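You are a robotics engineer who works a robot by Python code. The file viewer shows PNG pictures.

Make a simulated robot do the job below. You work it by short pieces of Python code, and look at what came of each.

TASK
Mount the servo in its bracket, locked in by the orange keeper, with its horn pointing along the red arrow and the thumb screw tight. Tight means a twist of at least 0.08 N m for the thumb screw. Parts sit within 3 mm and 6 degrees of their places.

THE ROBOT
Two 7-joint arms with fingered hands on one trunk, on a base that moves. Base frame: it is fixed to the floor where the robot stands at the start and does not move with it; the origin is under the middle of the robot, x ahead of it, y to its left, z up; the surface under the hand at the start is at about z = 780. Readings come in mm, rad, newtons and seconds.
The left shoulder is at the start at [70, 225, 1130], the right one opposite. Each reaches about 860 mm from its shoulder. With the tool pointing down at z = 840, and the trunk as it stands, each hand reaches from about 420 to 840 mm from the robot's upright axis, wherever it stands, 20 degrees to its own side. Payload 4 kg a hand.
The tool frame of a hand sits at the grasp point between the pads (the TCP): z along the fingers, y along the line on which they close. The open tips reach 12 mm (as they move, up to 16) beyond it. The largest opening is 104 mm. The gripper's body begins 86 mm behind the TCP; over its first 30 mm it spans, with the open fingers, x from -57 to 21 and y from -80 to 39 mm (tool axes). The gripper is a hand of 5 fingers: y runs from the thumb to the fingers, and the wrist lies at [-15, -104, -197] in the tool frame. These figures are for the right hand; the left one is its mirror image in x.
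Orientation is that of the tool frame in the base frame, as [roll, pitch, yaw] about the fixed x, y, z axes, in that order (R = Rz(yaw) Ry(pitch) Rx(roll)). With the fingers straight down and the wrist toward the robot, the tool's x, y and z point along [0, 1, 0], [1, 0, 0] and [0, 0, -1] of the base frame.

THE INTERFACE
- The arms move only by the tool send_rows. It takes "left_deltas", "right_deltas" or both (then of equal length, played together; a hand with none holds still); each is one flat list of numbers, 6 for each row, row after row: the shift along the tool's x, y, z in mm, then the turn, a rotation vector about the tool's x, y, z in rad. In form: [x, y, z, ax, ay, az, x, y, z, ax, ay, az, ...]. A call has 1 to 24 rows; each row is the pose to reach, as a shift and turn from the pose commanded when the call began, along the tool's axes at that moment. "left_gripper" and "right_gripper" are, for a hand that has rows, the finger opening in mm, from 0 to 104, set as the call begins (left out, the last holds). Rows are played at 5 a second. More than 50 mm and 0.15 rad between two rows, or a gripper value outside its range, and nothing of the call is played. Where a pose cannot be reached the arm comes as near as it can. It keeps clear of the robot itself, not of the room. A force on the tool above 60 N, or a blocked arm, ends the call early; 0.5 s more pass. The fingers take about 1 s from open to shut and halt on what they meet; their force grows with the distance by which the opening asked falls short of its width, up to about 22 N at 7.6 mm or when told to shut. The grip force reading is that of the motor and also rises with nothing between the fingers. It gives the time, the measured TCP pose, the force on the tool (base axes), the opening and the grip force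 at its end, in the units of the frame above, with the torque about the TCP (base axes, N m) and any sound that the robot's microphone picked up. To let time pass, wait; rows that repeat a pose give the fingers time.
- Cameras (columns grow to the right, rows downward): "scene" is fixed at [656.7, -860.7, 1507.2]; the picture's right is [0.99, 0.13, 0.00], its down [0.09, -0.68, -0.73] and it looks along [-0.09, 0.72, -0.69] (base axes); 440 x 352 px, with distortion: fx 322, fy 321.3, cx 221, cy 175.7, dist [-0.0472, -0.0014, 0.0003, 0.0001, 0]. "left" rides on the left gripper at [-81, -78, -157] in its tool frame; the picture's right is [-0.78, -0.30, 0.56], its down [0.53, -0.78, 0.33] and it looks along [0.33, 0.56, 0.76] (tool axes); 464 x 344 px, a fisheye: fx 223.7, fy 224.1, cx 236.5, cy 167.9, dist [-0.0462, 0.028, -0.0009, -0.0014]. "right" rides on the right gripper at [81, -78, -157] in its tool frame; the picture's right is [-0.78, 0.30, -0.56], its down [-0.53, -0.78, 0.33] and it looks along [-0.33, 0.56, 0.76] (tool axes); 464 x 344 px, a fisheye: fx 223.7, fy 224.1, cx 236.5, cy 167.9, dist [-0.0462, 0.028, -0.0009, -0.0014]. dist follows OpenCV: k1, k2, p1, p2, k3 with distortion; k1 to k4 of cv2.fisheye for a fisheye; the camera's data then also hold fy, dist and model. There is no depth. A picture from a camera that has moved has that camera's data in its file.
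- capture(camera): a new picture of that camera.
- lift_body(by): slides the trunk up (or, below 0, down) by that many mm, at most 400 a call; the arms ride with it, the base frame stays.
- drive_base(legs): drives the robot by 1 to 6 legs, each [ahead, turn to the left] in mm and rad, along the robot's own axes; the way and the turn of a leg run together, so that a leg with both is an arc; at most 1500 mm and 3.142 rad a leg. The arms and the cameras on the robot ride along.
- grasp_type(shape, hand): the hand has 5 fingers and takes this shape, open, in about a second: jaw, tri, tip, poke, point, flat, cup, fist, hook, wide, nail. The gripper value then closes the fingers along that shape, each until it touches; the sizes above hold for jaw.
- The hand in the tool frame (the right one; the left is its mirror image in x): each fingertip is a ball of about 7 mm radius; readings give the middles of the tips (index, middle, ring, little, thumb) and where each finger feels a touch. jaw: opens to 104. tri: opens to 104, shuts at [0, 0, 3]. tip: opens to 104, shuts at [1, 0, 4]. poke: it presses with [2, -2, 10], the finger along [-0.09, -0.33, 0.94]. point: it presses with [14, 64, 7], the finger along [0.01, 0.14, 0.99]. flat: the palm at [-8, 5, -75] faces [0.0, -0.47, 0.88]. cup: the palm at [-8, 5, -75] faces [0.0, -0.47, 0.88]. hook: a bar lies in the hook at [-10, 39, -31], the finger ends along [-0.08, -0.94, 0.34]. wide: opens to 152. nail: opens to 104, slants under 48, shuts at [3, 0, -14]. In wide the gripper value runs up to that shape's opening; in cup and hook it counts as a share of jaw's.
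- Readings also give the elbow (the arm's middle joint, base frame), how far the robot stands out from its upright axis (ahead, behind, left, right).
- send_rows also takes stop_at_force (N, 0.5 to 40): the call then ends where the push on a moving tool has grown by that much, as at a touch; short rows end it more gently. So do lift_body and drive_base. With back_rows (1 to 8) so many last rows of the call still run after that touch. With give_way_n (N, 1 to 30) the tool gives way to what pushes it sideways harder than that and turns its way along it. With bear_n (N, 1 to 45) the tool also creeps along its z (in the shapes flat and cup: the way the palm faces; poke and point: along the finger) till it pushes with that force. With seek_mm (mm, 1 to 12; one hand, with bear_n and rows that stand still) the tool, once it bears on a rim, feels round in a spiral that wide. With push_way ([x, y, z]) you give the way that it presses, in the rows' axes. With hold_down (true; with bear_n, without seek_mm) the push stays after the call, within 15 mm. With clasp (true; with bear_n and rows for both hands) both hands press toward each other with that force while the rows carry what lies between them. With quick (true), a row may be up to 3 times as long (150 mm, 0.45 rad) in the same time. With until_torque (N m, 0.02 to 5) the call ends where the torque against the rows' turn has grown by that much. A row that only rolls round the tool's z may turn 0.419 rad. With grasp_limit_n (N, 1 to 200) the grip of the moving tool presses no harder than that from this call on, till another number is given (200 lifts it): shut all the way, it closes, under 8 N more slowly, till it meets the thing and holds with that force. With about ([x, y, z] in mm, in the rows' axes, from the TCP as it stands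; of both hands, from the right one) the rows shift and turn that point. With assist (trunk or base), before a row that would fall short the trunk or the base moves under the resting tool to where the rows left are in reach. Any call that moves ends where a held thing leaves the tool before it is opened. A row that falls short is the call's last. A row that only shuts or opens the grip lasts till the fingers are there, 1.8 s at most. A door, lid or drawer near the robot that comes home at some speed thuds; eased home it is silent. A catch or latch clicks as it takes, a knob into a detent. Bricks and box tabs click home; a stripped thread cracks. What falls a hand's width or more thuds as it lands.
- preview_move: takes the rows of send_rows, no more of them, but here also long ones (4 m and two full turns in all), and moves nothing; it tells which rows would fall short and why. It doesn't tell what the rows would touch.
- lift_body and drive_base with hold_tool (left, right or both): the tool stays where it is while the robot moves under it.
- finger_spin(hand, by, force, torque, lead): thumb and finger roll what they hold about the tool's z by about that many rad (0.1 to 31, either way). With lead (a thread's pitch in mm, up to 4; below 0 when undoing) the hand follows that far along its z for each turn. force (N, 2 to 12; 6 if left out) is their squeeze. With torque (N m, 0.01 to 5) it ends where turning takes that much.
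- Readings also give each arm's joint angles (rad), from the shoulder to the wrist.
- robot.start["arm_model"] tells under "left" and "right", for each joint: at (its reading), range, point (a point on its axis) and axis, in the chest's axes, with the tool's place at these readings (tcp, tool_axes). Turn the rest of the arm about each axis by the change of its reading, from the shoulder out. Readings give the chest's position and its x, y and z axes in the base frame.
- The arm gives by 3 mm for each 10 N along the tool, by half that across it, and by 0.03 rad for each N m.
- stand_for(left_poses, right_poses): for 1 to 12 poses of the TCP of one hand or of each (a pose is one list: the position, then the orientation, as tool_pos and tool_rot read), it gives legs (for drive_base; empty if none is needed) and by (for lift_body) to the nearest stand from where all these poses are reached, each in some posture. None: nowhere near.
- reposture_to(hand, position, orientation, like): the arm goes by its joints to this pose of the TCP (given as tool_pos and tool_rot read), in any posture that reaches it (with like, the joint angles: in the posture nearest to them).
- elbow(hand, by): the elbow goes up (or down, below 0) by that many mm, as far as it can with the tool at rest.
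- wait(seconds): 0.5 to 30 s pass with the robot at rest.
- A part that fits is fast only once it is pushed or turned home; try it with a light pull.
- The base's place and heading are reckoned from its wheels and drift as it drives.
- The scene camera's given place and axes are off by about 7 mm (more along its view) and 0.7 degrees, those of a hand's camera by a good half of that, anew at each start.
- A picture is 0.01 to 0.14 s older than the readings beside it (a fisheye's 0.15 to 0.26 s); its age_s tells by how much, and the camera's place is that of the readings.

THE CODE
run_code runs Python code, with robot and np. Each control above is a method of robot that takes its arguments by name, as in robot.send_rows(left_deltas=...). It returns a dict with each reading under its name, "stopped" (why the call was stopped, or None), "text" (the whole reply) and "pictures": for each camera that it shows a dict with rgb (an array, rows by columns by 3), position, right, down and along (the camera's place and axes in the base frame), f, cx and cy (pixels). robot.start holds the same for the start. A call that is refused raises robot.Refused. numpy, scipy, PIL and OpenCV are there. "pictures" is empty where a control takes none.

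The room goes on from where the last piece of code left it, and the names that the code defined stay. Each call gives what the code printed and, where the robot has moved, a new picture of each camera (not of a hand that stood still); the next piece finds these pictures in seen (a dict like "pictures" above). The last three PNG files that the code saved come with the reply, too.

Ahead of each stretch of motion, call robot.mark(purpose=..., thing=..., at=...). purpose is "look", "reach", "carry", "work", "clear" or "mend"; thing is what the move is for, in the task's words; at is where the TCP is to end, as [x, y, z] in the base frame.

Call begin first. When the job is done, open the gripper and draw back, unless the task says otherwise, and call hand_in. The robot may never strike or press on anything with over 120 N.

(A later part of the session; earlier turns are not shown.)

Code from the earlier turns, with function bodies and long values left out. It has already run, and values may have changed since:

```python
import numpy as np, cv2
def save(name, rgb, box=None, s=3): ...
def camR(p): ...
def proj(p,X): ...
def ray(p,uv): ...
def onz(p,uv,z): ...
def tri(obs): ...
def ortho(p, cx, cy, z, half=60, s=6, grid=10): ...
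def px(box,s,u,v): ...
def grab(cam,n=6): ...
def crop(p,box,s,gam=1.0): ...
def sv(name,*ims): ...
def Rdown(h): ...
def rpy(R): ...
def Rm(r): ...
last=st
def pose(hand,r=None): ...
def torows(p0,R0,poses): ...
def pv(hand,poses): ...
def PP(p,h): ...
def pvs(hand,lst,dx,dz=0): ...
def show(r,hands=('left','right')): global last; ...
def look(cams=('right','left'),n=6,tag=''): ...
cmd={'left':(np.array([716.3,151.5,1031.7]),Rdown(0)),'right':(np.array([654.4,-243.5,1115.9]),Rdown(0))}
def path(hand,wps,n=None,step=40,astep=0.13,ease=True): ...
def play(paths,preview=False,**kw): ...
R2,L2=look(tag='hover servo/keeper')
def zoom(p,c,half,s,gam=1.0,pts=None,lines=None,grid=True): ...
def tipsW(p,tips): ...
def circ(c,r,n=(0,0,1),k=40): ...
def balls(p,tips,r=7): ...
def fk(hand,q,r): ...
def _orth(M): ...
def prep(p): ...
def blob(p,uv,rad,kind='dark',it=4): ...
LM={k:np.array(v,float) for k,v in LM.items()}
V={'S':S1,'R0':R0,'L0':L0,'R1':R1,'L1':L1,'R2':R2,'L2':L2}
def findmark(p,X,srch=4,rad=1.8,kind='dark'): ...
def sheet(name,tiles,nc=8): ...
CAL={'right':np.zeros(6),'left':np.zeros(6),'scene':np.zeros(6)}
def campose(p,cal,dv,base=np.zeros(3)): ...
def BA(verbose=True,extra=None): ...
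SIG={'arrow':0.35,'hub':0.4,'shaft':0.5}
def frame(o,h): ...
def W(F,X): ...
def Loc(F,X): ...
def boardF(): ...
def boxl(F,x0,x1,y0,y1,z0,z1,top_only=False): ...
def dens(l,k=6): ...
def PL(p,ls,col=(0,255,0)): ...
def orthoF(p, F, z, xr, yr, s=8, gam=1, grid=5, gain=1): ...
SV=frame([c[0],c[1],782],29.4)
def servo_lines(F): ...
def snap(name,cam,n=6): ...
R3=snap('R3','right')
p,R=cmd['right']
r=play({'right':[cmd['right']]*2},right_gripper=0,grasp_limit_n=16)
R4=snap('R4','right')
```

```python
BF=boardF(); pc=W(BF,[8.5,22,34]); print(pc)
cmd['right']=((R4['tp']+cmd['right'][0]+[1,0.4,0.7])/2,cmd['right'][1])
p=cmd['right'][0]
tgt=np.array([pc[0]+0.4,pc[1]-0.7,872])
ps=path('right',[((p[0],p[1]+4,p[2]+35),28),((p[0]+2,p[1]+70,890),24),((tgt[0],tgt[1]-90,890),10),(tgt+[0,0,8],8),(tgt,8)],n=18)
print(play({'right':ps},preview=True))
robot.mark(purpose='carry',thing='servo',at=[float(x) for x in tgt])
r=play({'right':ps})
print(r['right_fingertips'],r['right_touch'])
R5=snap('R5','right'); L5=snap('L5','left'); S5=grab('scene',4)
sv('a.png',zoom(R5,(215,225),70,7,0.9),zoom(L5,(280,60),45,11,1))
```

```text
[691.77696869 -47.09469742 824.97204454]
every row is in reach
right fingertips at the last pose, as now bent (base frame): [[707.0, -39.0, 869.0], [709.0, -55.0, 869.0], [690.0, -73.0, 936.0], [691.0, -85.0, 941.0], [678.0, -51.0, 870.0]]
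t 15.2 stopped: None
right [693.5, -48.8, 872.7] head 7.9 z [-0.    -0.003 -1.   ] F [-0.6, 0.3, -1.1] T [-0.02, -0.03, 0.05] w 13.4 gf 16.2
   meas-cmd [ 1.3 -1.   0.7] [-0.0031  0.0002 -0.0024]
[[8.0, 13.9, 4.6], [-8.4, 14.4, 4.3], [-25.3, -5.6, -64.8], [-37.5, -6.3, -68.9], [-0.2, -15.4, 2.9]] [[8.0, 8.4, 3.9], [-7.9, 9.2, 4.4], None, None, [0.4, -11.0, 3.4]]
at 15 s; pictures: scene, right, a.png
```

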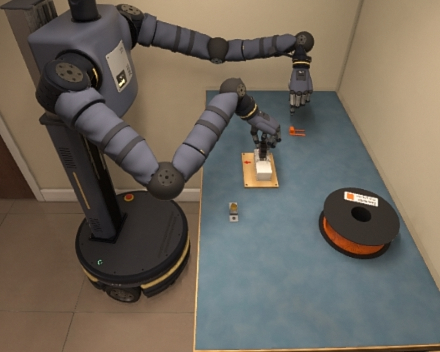

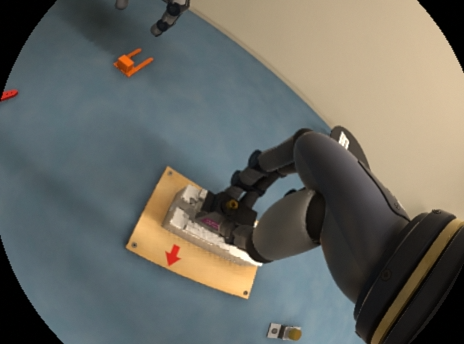

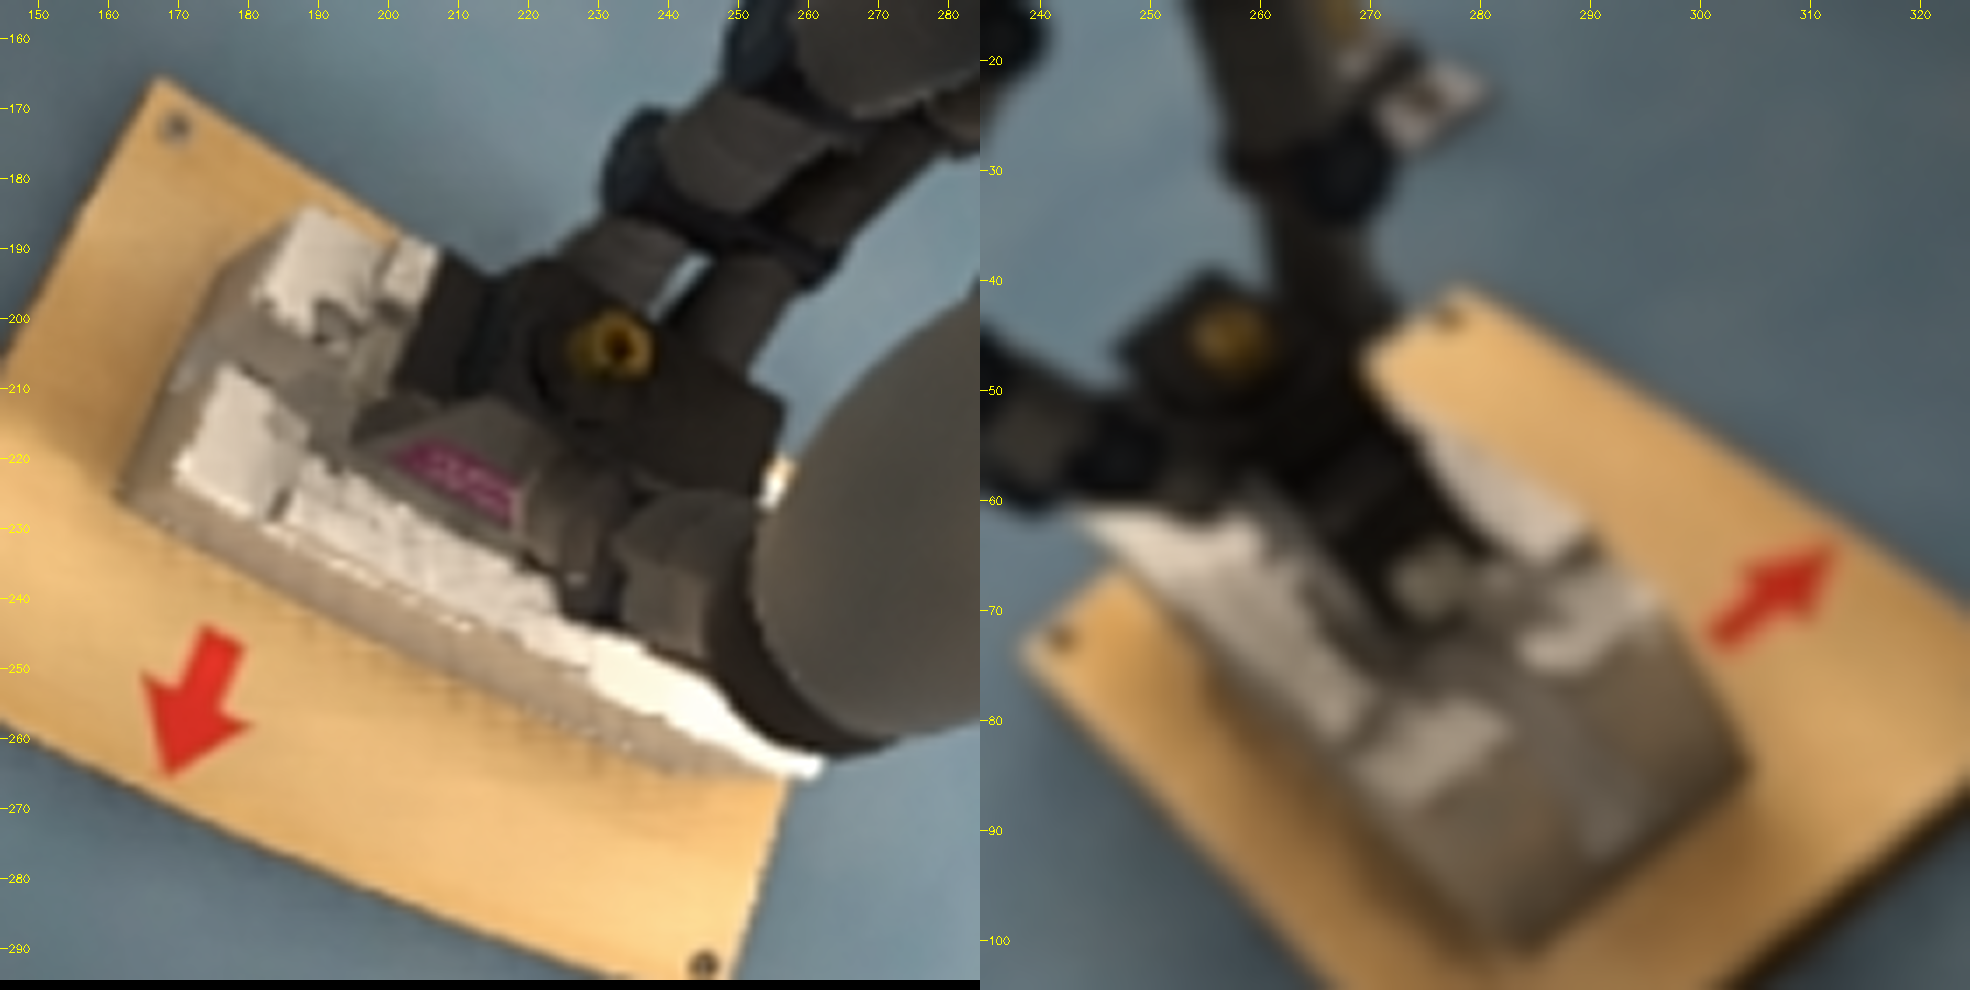

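```python
def arrowc(p,uv,n):
    a=p['rgbf']; x,y=int(uv[0]),int(uv[1]); w=a[y-n:y+n+1,x-n:x+n+1]; g=w[...,1]/(w[...,0]+1); ok=w[...,0]>w[...,2]*1.45; bg=np.median(g[ok])
    g=np.clip(bg-g-0.08,0,None)*ok; yy,xx=np.mgrid[y-n:y+n+1,x-n:x+n+1]; return np.array([(g*xx).sum(),(g*yy).sum()])/g.sum()
def automarks(name,ms,srch=2):
    p=V[name]; tiles=[]
    for m in ms:
        uv=proj(p,LM[m]); sc=p['f']/np.linalg.norm(LM[m]-p['position'])
        if m=='arrow': uv=arrowc(p,uv,int(14*sc)+2)
        else: uv=blob(p,uv,max(1.6,sc*(3.2 if m[0]=='h' else 5.5)),it=8)
        p['obs'][m]=uv
        t=zoom(p,uv,13,6,pts=[uv,],grid=False); cv2.putText(t,name+m,(2,12),0,0.45,(255,255,0),1); tiles.append(t)
    return tiles
del V['L5']; del V['R4']
t=automarks('R5',['h1','h2','h4','s1','arrow'])
R5['obs']['shaftH']=blob(R5,(232.7,203.8),2.2); L2['obs']['shaftH']=blob(L5,(257.3,45.3),4,'yellow')+[0,-0.5]; LM['shaftH']=W(BF,[8.5,32,95]); SIG['shaftH']=0.35
print(R5['obs']['shaftH'],L2['obs']['shaftH'])
sheet('c.png',t)
BA()
for z in ('position','right','down','along'): L5[z]=L2[z]
BF=boardF(); print('shaft in board',Loc(BF,LM['shaftH']),'in tool',(LM['shaftH']-R5['tp'])@R5['tR'],'tcp in board',Loc(BF,R5['tp']))
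sv('a.png',orthoF(R5,BF,34,(-25,42),(-65,70),12,1.0,gain=1.0))
```

```text
[233.03000601 204.63910927] [257.23429296  44.8137302 ]
S {'h1': [-0.1, 0.12], 'h2': [0.05, 0.03], 'h3': [0.09, -0.06], 's2': [-0.01, -0.11], 'arrow': [-0.04, -0.08], 'shaft': [-0.04, 0.12]} dv [-0. -0. -0.]
R0 {'h1': [-0.0, -0.06], 'h2': [-0.03, -0.0], 'h3': [-0.03, 0.05], 'h4': [-0.0, 0.04], 's1': [0.12, 0.11], 's2': [-0.03, -0.12], 'hub': [0.12, 0.01], 'arrow': [-0.04, -0.02]} dv [ 0.1 -0.2 -0.1]
L0 {'h1': [-0.02, -0.02], 'h2': [0.11, -0.04], 'h4': [-0.05, -0.0], 's1': [-0.07, 0.09], 'arrow': [-0.01, -0.05]} dv [ 0.1  0.3 -0.1]
R1 {'h1': [0.14, -0.1], 'h2': [0.11, -0.05], 'h3': [0.08, -0.13], 'h4': [-0.08, -0.06], 's1': [-0.24, 0.31], 's2': [0.07, 0.21], 'arrow': [0.02, -0.08]} dv [-0.3 -0.7  0.7]
L1 {'h1': [-0.07, 0.0], 'h4': [0.04, -0.0], 'h3': [-0.0, -0.04], 'arrow': [-0.0, 0.14]} dv [ 0.1  0.3 -0. ]
R2 {'h2': [-0.01, 0.01], 'h3': [-0.03, 0.01], 's2': [0.1, -0.09], 'shaft': [-0.05, 0.18], 'c1': [-0.14, -0.21], 'c2': [0.01, 0.01], 'c3': [-0.1, -0.08], 'c4': [0.03, 0.02]} dv [ 0.2  0.9 -0.1]
   tip 0 [-0.03  0.29]
   tip 1 [-0.53  0.09]
   tip 4 [0.4 0.1]
L2 {'h1': [-0.04, -0.15], 'h2': [0.05, 0.18], 'h4': [-0.06, -0.01], 'hub': [0.05, 0.01], 'arrow': [-0.07, -0.12], 'shaftH': [0.22, 0.02]} dv [-0.3 -0.6  0.2]
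   tip 0 [0.44 0.44]
R3 {'shaft': [0.04, -0.17], 's2': [-0.05, 0.06], 'c1': [0.09, 0.16], 'c2': [-0.01, -0.01], 'c3': [0.07, 0.07], 'c4': [-0.02, -0.02]} dv [-0.  -0.4  0.1]
   tip 0 [-0.01 -0.49]
   tip 1 [-0.21 -0.57]
   tip 4 [0.13 0.41]
R5 {'h1': [-0.11, -0.02], 'h2': [-0.09, 0.1], 'h4': [-0.01, 0.13], 's1': [0.09, -0.29], 'arrow': [0.04, -0.01], 'shaftH': [0.11, -0.06]} dv [ 0.   0.5 -0.6]
cost 21.2 base [ 1.435e+00  9.700e-02 -1.000e-03]
right [2.1 3.  1.3] [ 0.0034 -0.0054  0.0012] sd [0.8 0.7 1. ]
left [1.  2.8 3.5] [-0.0009  0.01   -0.0002] sd [1.2 1.  1.2]
scene [ 2.4 -3.4  0. ] [-0.0085 -0.0068 -0.0016] sd [3.7 2.5 4.3]
h1 [630.   -2.6 791.5] [0.7 0.6 1.1]
h2 [ 650.8 -150.8  791.6] [0.7 0.7 1.1]
h3 [ 742.9 -137.9  791.5] [0.7 0.7 1.1]
h4 [722.1  10.4 791.5] [0.7 0.6 1.1]
s1 [ 617.  -233.4  786.5] [0.8 0.8 1.1]
s2 [ 624.5 -284.3  786.4] [0.7 0.8 1.1]
arrow [645.3 -43.7 791.1] [0.7 0.7 1.2]
hub [627.2 258.6 790.9] [1.1 1.1 2.1]
shaft [ 679.8 -511.6  831. ] [1.1 0.8 1.8]
c1 [ 703.7 -533.1  821.5] [2.5 1.3 3.7]
c2 [ 679.4 -492.1  811.7] [2.3 0.8 4.2]
c3 [ 668.8 -508.7  776.8] [2.9 1.2 7.1]
c4 [ 684.4 -498.6  821. ] [2.2 0.8 3.8]
shaftH [690.3 -38.5 883.9] [0.8 0.8 1.3]
shaft in board [ 8.23121511 30.82000636 92.37486729] in tool [ 10.52388378  -1.86074289 -11.78865908] tcp in board [10.09350529 20.27008895 80.60974532]
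at 15 s; pictures: c.png, a.png
```

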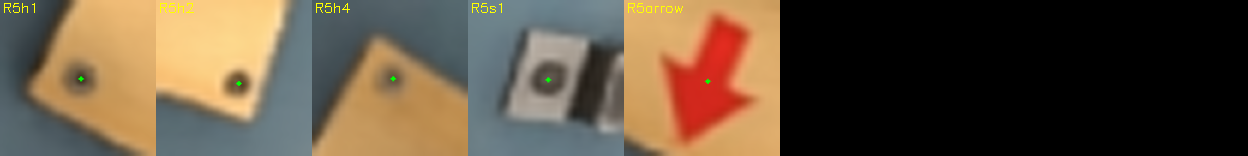

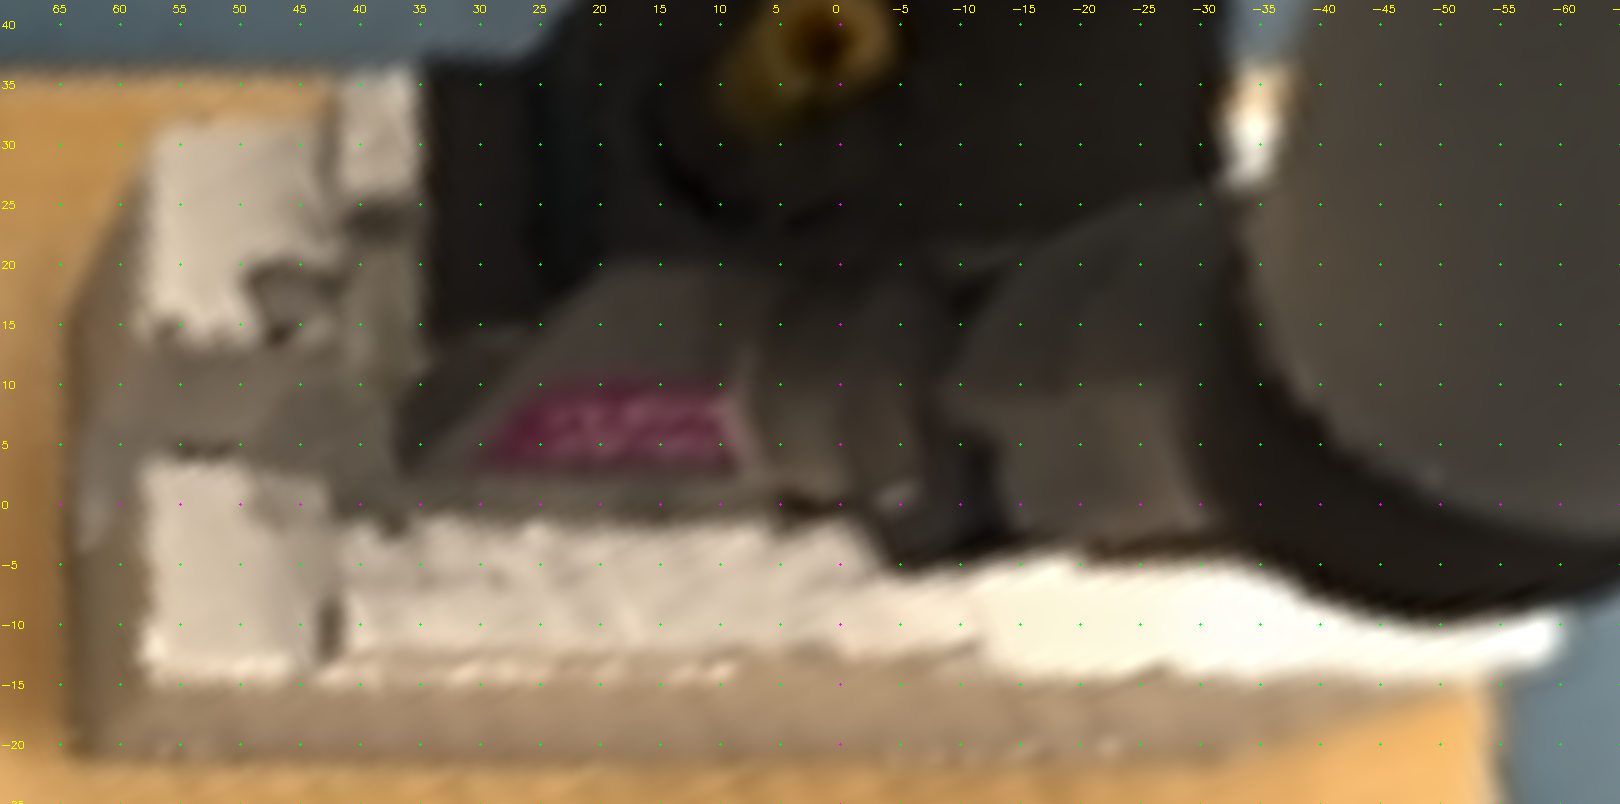

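```python
hb=np.degrees(np.arctan2(BF[1][1,0],BF[1][0,0]))
SH=frame(W(BF,[8.23,30.82-10.1,92.4-49]),hb)
def servo_lines(F):
    return boxl(F,-10,10,-20.1,20.1,0,40)+boxl(F,-9.3,9.3,-27,27,28.5,31,True)+[W(F,circ([0,10.1,49],4))]
def bracket_lines(F):
    return boxl(F,-14.45,31.55,-58.3,58.3,0,34.3)+boxl(F,-1.95,19.05,1.5,42.5,0,34.3,True)+boxl(F,-1.95,19.05,-5.5,49.5,0,34.3,True)
sv('a.png',zoom(R5,(222,212),45,11,0.5,lines=PL(R5,servo_lines(SH))+PL(R5,bracket_lines(BF),(255,255,0))),zoom(L5,(270,65),38,13,0.5,lines=PL(L5,servo_lines(SH))+PL(L5,bracket_lines(BF),(255,255,0))))
sv('b.png',zoom(R4,(222,212),45,11,0.5),zoom(R5,(222,212),45,11,0.4))
sv('c.png',orthoF(R5,SH,40,(-25,25),(-35,40),14,0.5,gain=1.5))
```

```text
at 15 s; pictures: a.png, b.png, c.png
```

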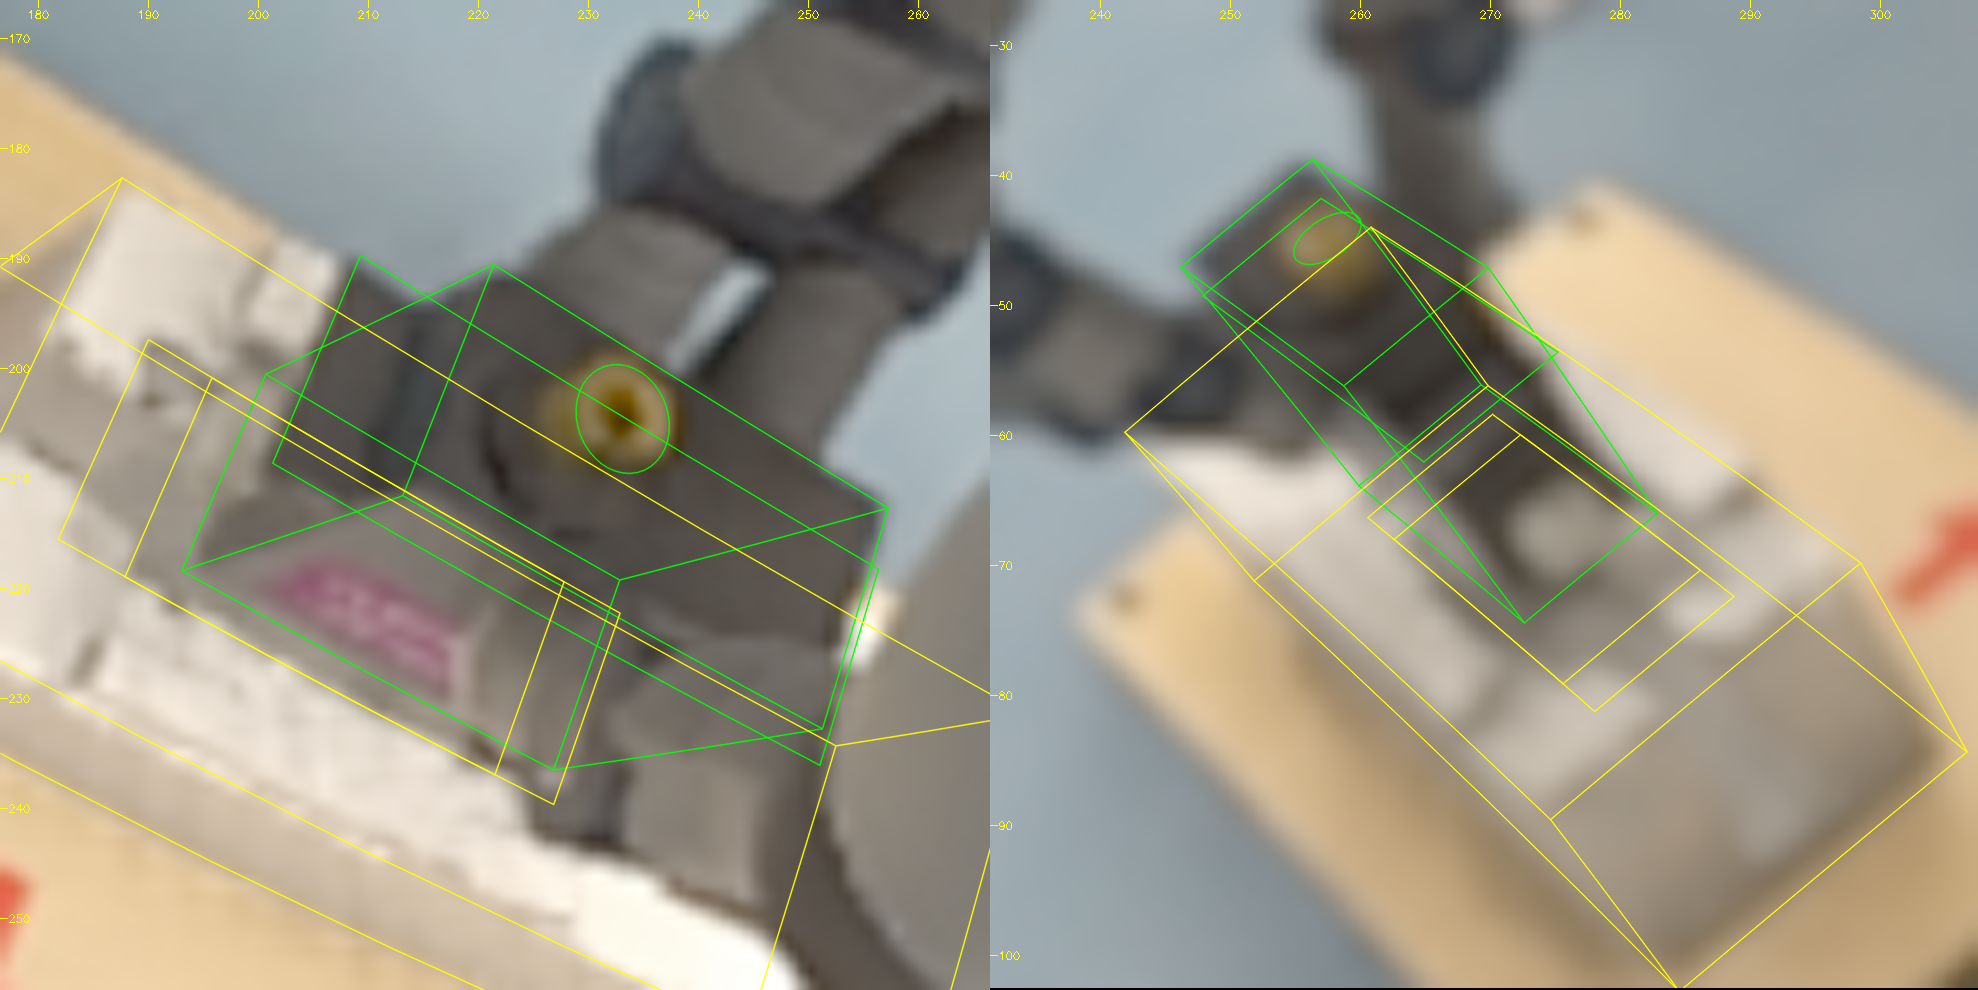

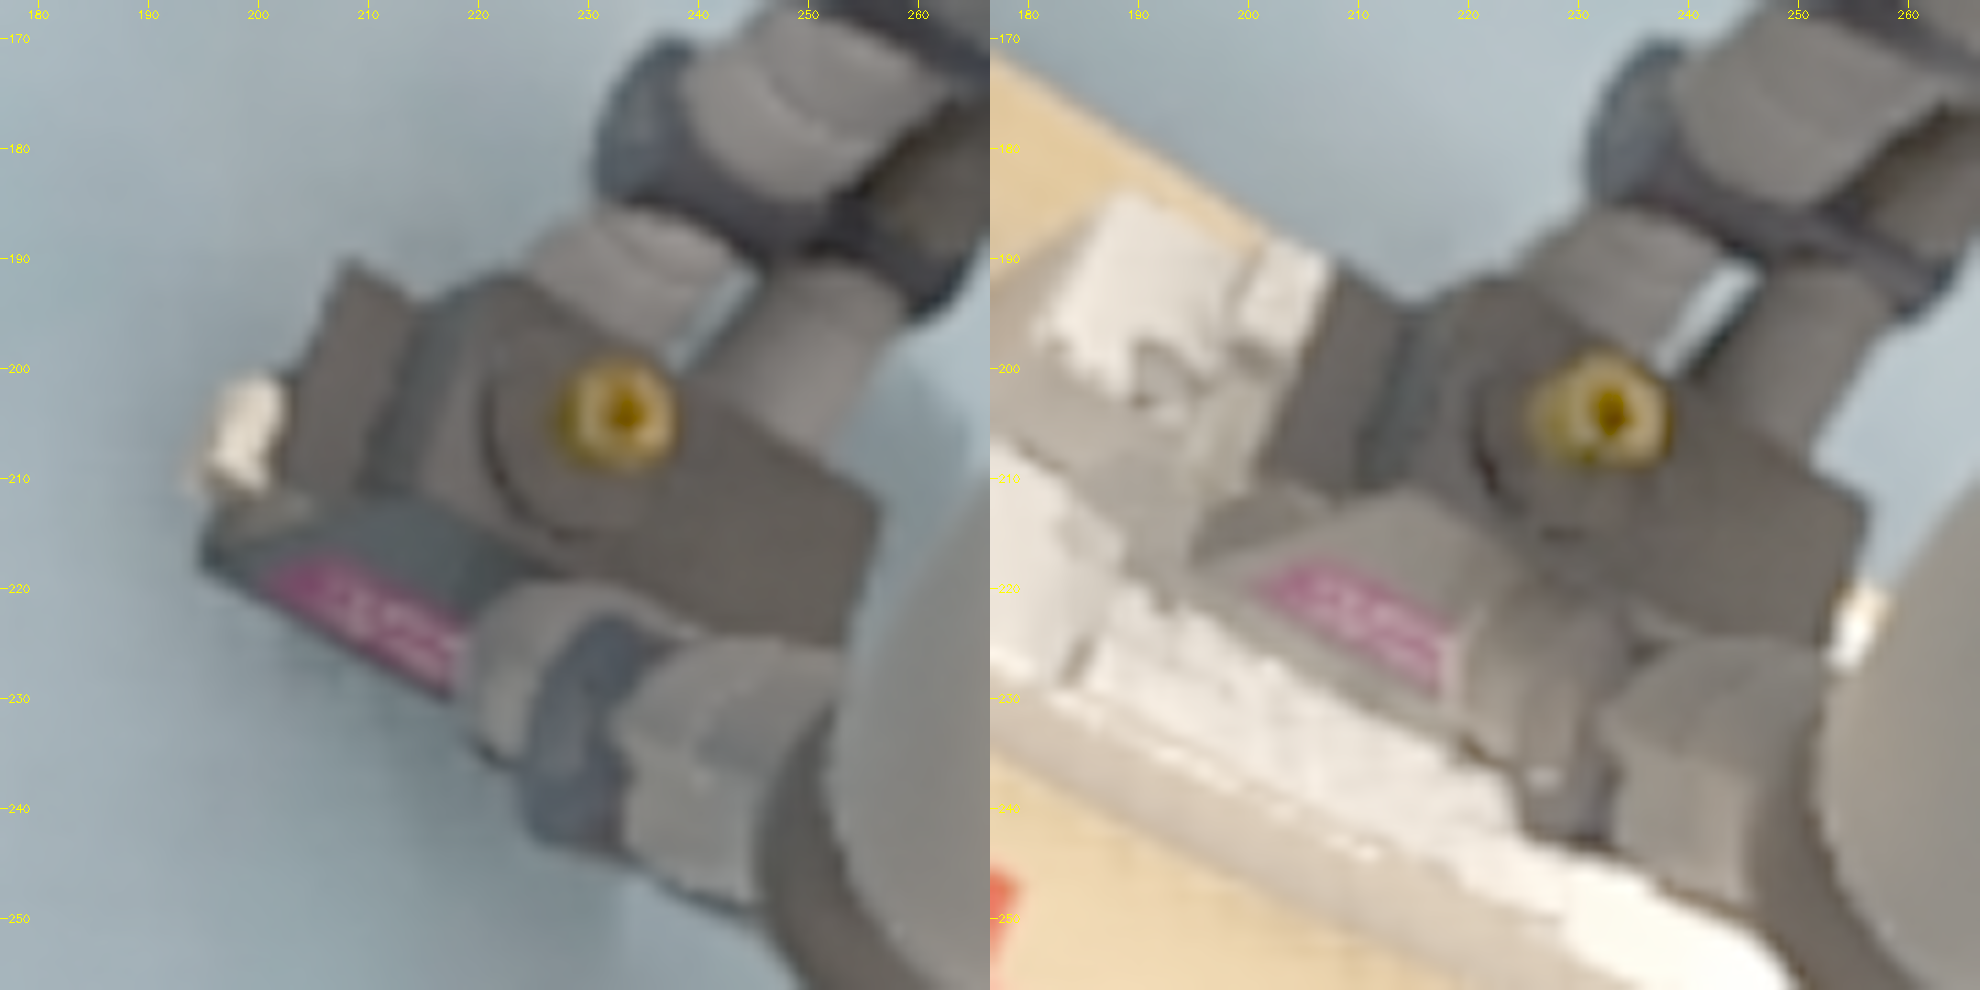

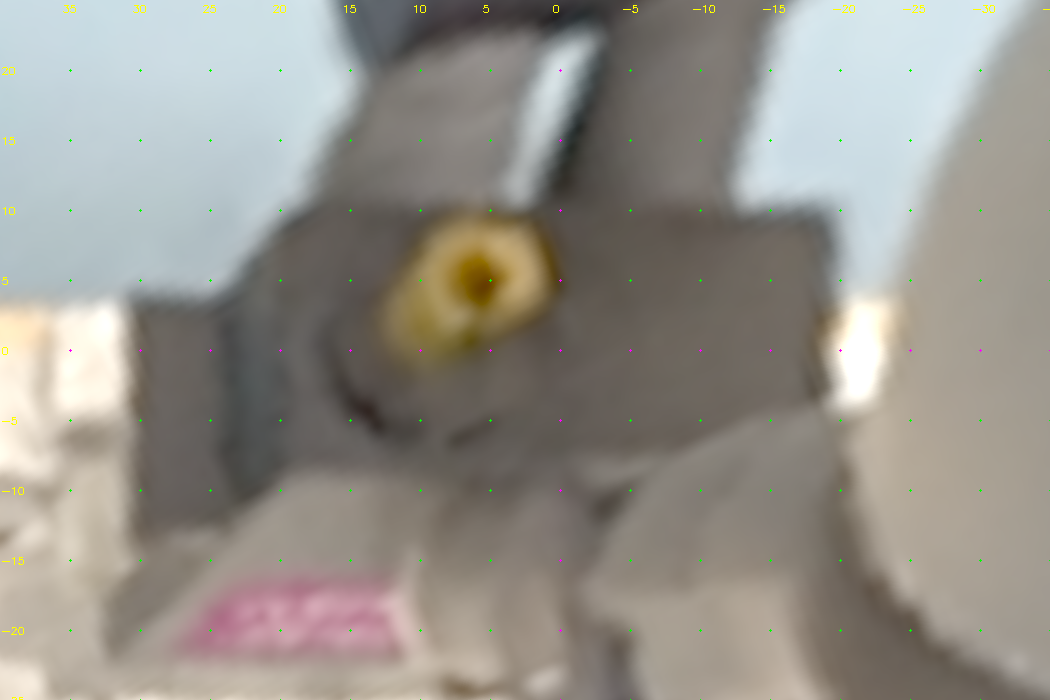

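```python
p,R=cmd['right']; p1=p+BF[1]@[0.3,1.1,0]
ps=[(p1+[0,0,-d],R) for d in (3,6.5,9.5,12,15,19,23,26)]
robot.mark(purpose='carry',thing='servo',at=[float(x) for x in ps[-1][0]])
r=play({'right':ps},stop_at_force=4)
print(r['right_fingertips'],r['right_touch'])
R6=snap('R6','right'); L6=grab('left')
for z in ('position','right','down','along'): L6[z]=L2[z]
sv('a.png',zoom(R6,(222,212),55,9,0.6),zoom(L6,(270,65),38,13,0.6))
```

```text
t 17.1 stopped: None
right [693.2, -46.0, 847.6] head 7.9 z [-0.001 -0.    -1.   ] F [-0.5, 0.1, -0.9] T [-0.04, 0.0, -0.01] w 13.5 gf 16.2
   meas-cmd [0.9 0.7 1.6] [-0.0001  0.0006 -0.0014]
[[8.0, 13.9, 4.6], [-8.4, 14.4, 4.3], [-25.1, -4.1, -65.0], [-36.5, -6.3, -70.8], [0.7, -15.8, 3.3]] [[8.0, 9.3, 3.2], [-8.3, 8.8, 4.0], None, None, [0.9, -11.3, 3.2]]
at 17 s; pictures: scene, right, a.png
```

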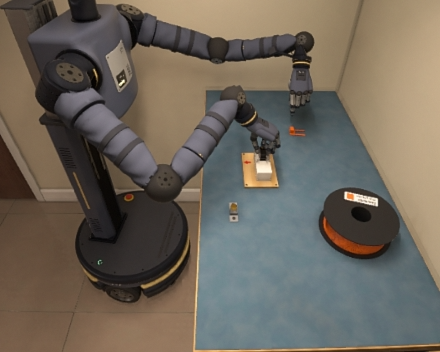

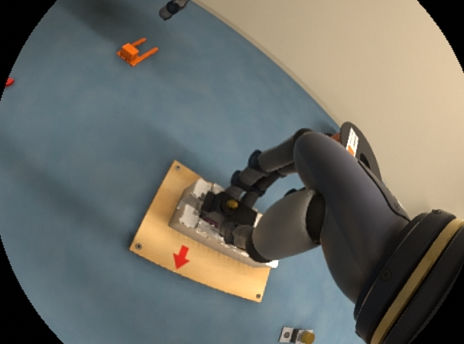

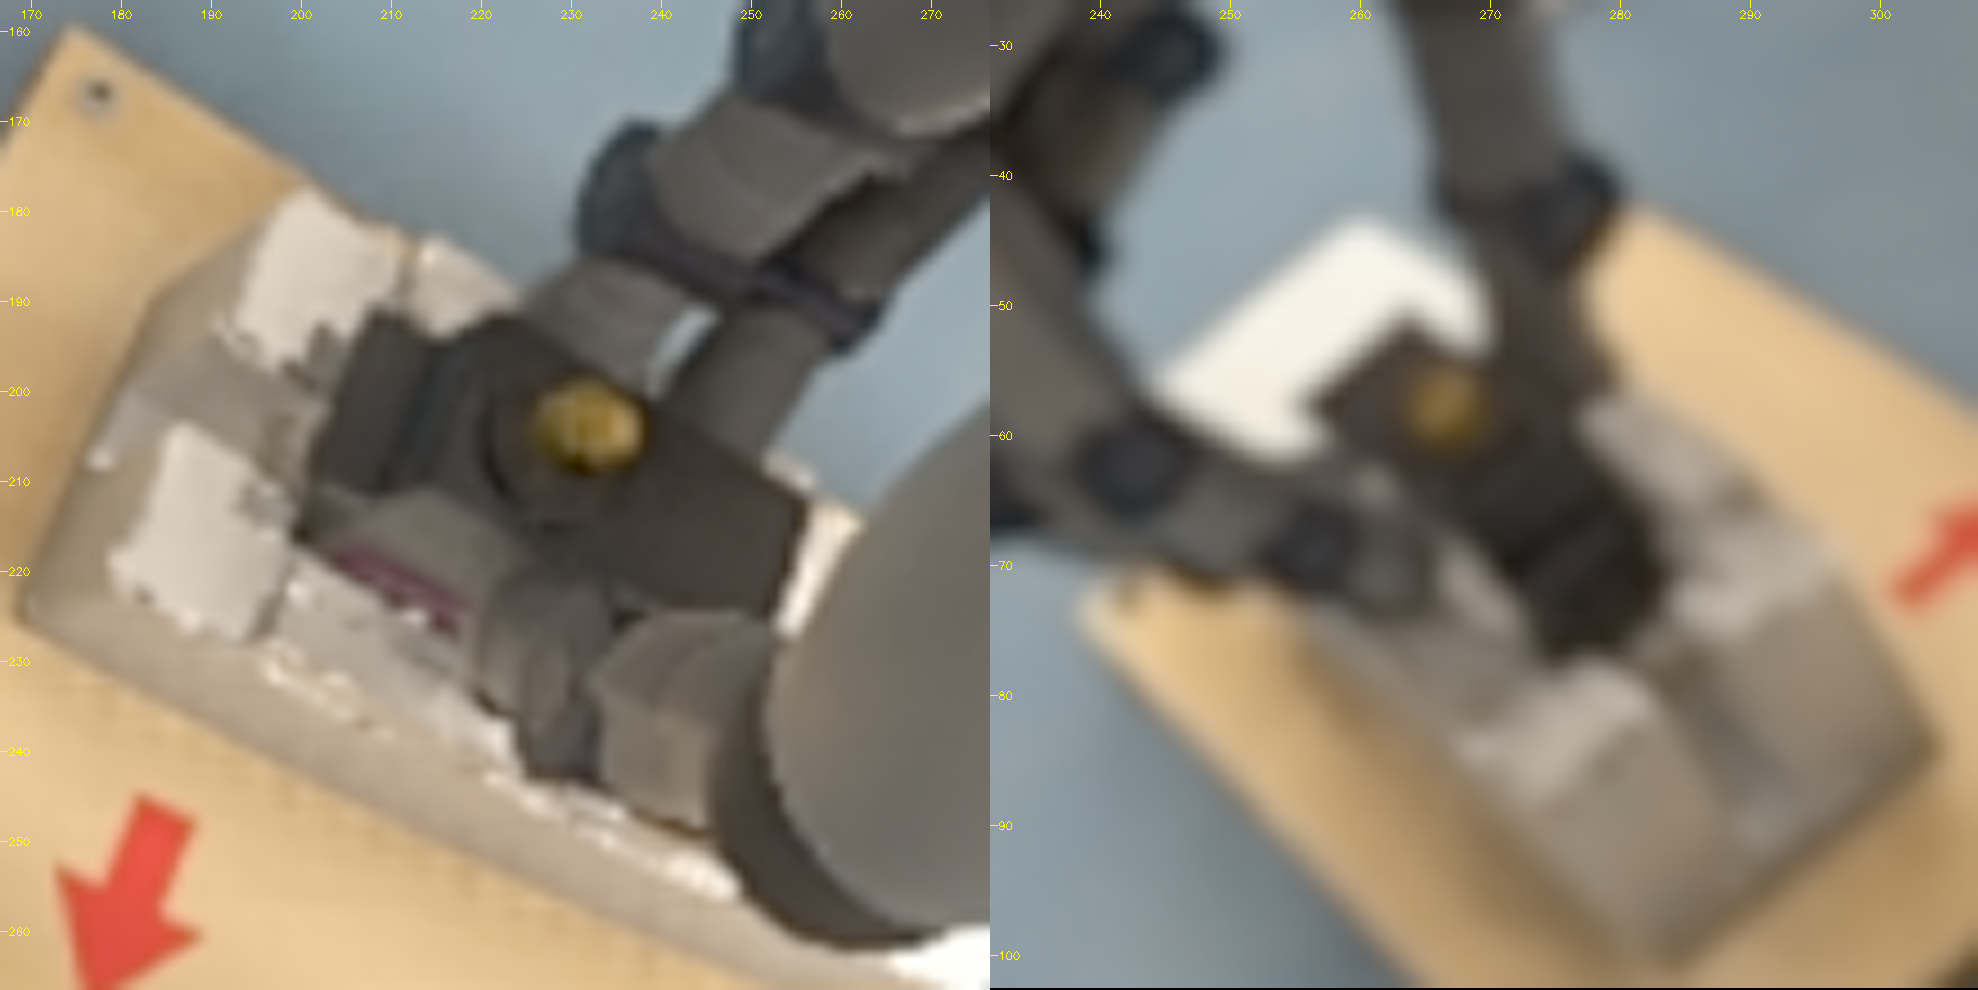

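```python
p,R=cmd['right']
ps=[(p+[0,0,-d],R) for d in (2,4,6,8,10,12,14,15.5)]
robot.mark(purpose='carry',thing='servo',at=[float(x) for x in ps[-1][0]])
r=play({'right':ps},stop_at_force=3)
print(r['right_fingertips'],r['right_touch'])
R7=snap('R7','right'); L7=grab('left')
for z in ('position','right','down','along'): L7[z]=L2[z]
sv('a.png',zoom(R7,(222,212),55,9,0.6),zoom(L7,(270,65),38,13,0.6))
```

```text
t 18.3 stopped: stopped in row 3 (right hand): the force on the tool changed by as much as was asked; the commanded pose now lies on the row's line, as far along as the tool got
right [694.5, -47.0, 845.2] head 7.9 z [ 0.002  0.    -1.   ] F [-0.5, -0.4, 0.1] T [0.01, 0.06, 0.01] w 13.5 gf 16.2
   meas-cmd [0. 0. 0.] [0. 0. 0.]
[[8.0, 13.9, 4.6], [-8.4, 14.4, 4.3], [-25.1, -4.1, -65.0], [-36.5, -6.3, -70.8], [0.7, -15.8, 3.3]] [[8.6, 10.3, 4.6], [-8.3, 8.9, 3.4], None, None, [1.2, -10.7, 3.0]]
at 18 s; pictures: scene, a.png
```

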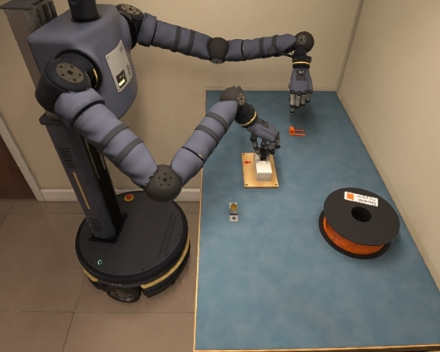

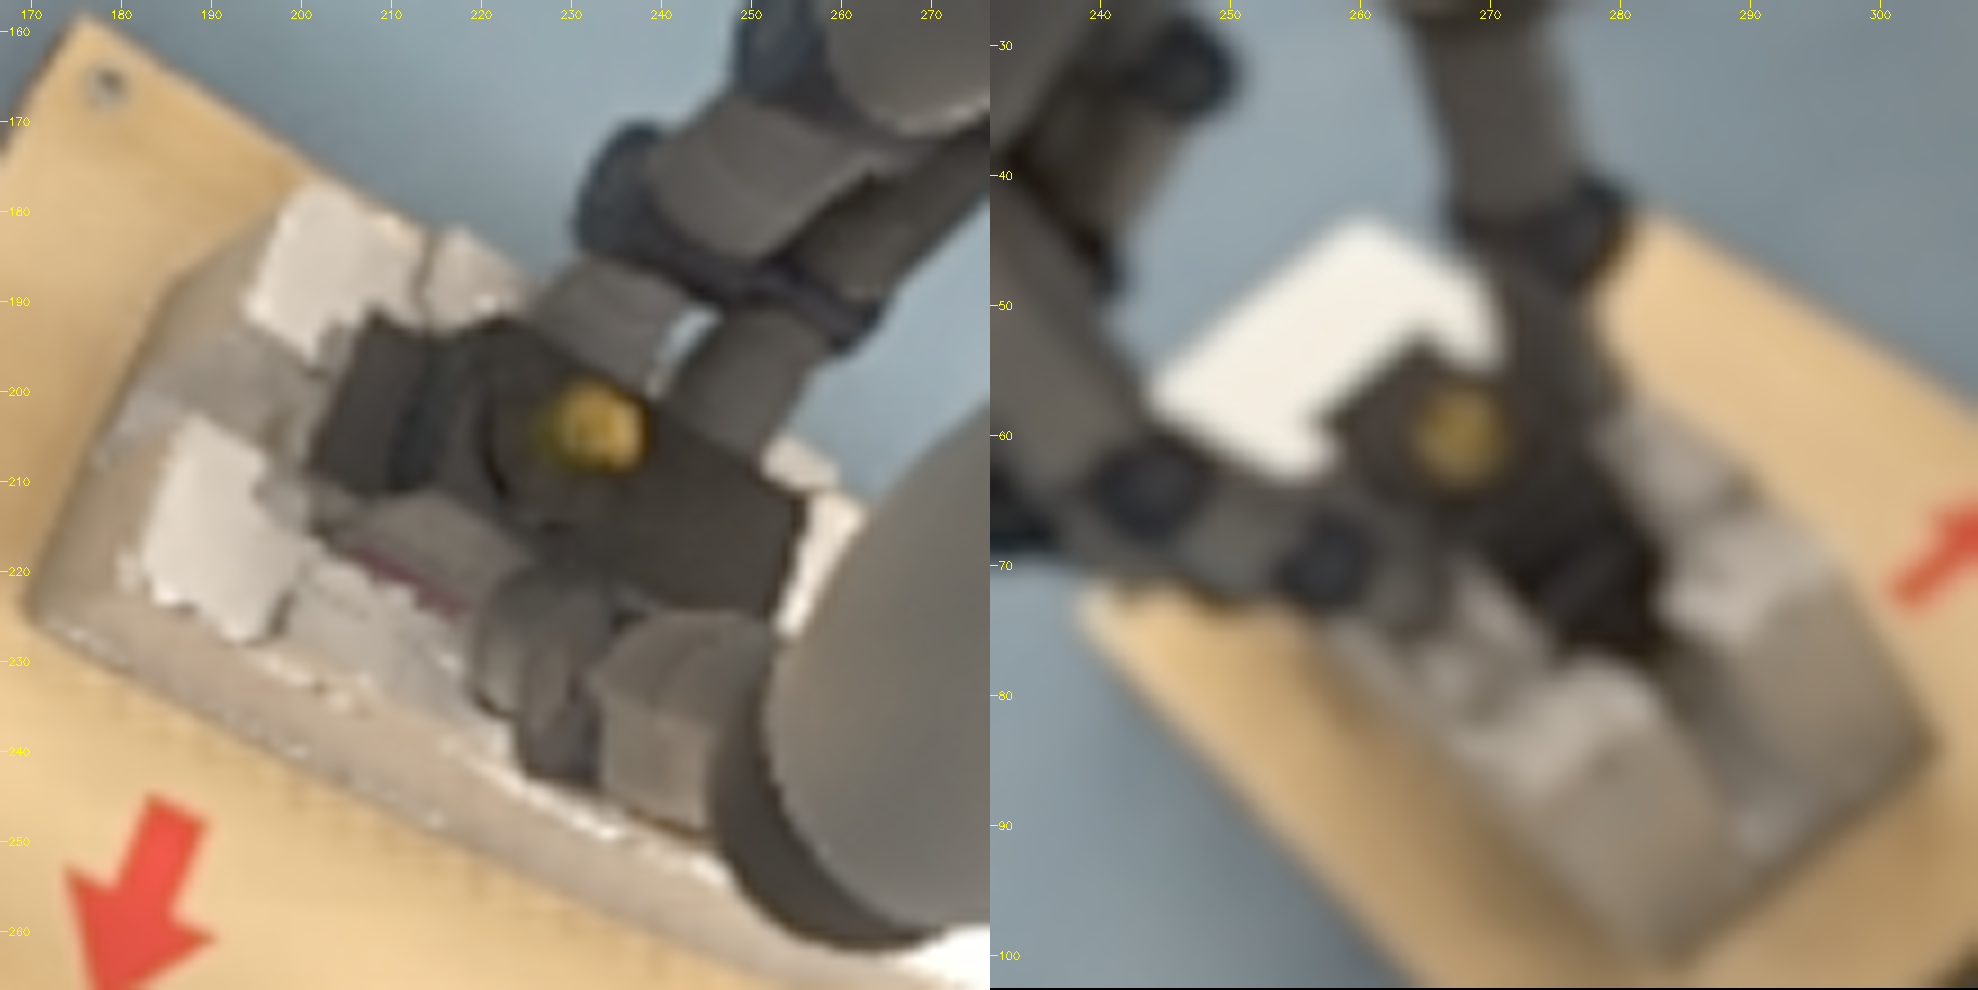

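```python
p,R=cmd['right']
robot.mark(purpose='clear',thing='servo',at=[float(x) for x in p+[0,0,14]])
r=play({'right':[(p+[0,0,0.5],R),(p+[0,0,1],R),(p+[0,0,6],R),(p+[0,0,14],R)]},right_gripper=32)
print(r['text'])
R8=snap('R8','right'); L8=grab('left')
for z in ('position','right','down','along'): L8[z]=L2[z]
sv('a.png',zoom(R8,(222,212),55,9,0.6),zoom(L8,(270,65),38,13,0.6))
```

```text
t 20.3 stopped: None
right [693.5, -46.7, 858.7] head 7.9 z [ 0.002  0.    -1.   ] F [0.6, 0.2, 0.2] T [0.0, 0.02, 0.0] w 31.6 gf 0.1
   meas-cmd [-1.   0.3 -0.5] [0. 0. 0.]
time_s: 20.3
left_tool_pos: [784.7, 155.0, 889.6]
left_tool_rot: [3.141, 0.006, 0.037]
left_contact_force: [0.5, 0.2, 0.1]
left_torque: [-0.01, -0.04, 0.02]
left_gripper_width: 44.3
left_gripper_force: 0.1
left_shape: tip
left_fingertips: [[-0.2, 28.4, 4.0], [9.3, -3.5, -46.4], [25.0, -7.7, -55.3], [37.4, -8.4, -61.9], [0.1, -30.0, 2.8]]
left_joint angles: [1.166, 0.283, -0.567, 0.819, 1.283, -1.655, -1.227]
left_elbow: [495.7, 307.2, 1018.8]
right_tool_pos: [693.5, -46.7, 858.7]
right_tool_rot: [3.14, 0.0, 1.709]
right_contact_force: [0.6, 0.2, 0.2]
right_torque: [0.0, 0.02, 0.0]
right_gripper_width: 31.6
right_gripper_force: 0.1
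right_shape: tri
right_fingertips: [[8.8, 24.2, 4.4], [-7.6, 22.6, 4.1], [-24.6, -7.3, -55.7], [-36.2, -7.3, -61.7], [-0.1, -23.8, 2.4]]
right_joint angles: [0.953, 0.396, -1.028, 1.799, 0.51, -1.546, 0.92]
right_elbow: [455.9, -339.5, 959.2]
right joints allow a turn about the tool's z of: [2.269, -3.316]
trunk travel left (down, up): [-626.0, 314.0]
robot x, y, heading: [128.3, 2.2, 0.001]
stands out: [722.0, 270.0, 379.0, 409.0]
chest position: [126.3, -0.8, 1131.3]
chest axes: [[1.0, -0.0008, -0.0002], [0.0008, 1.0, 0.0], [0.0002, 0.0, 1.0]]
at 20 s; pictures: scene, right, a.png
```

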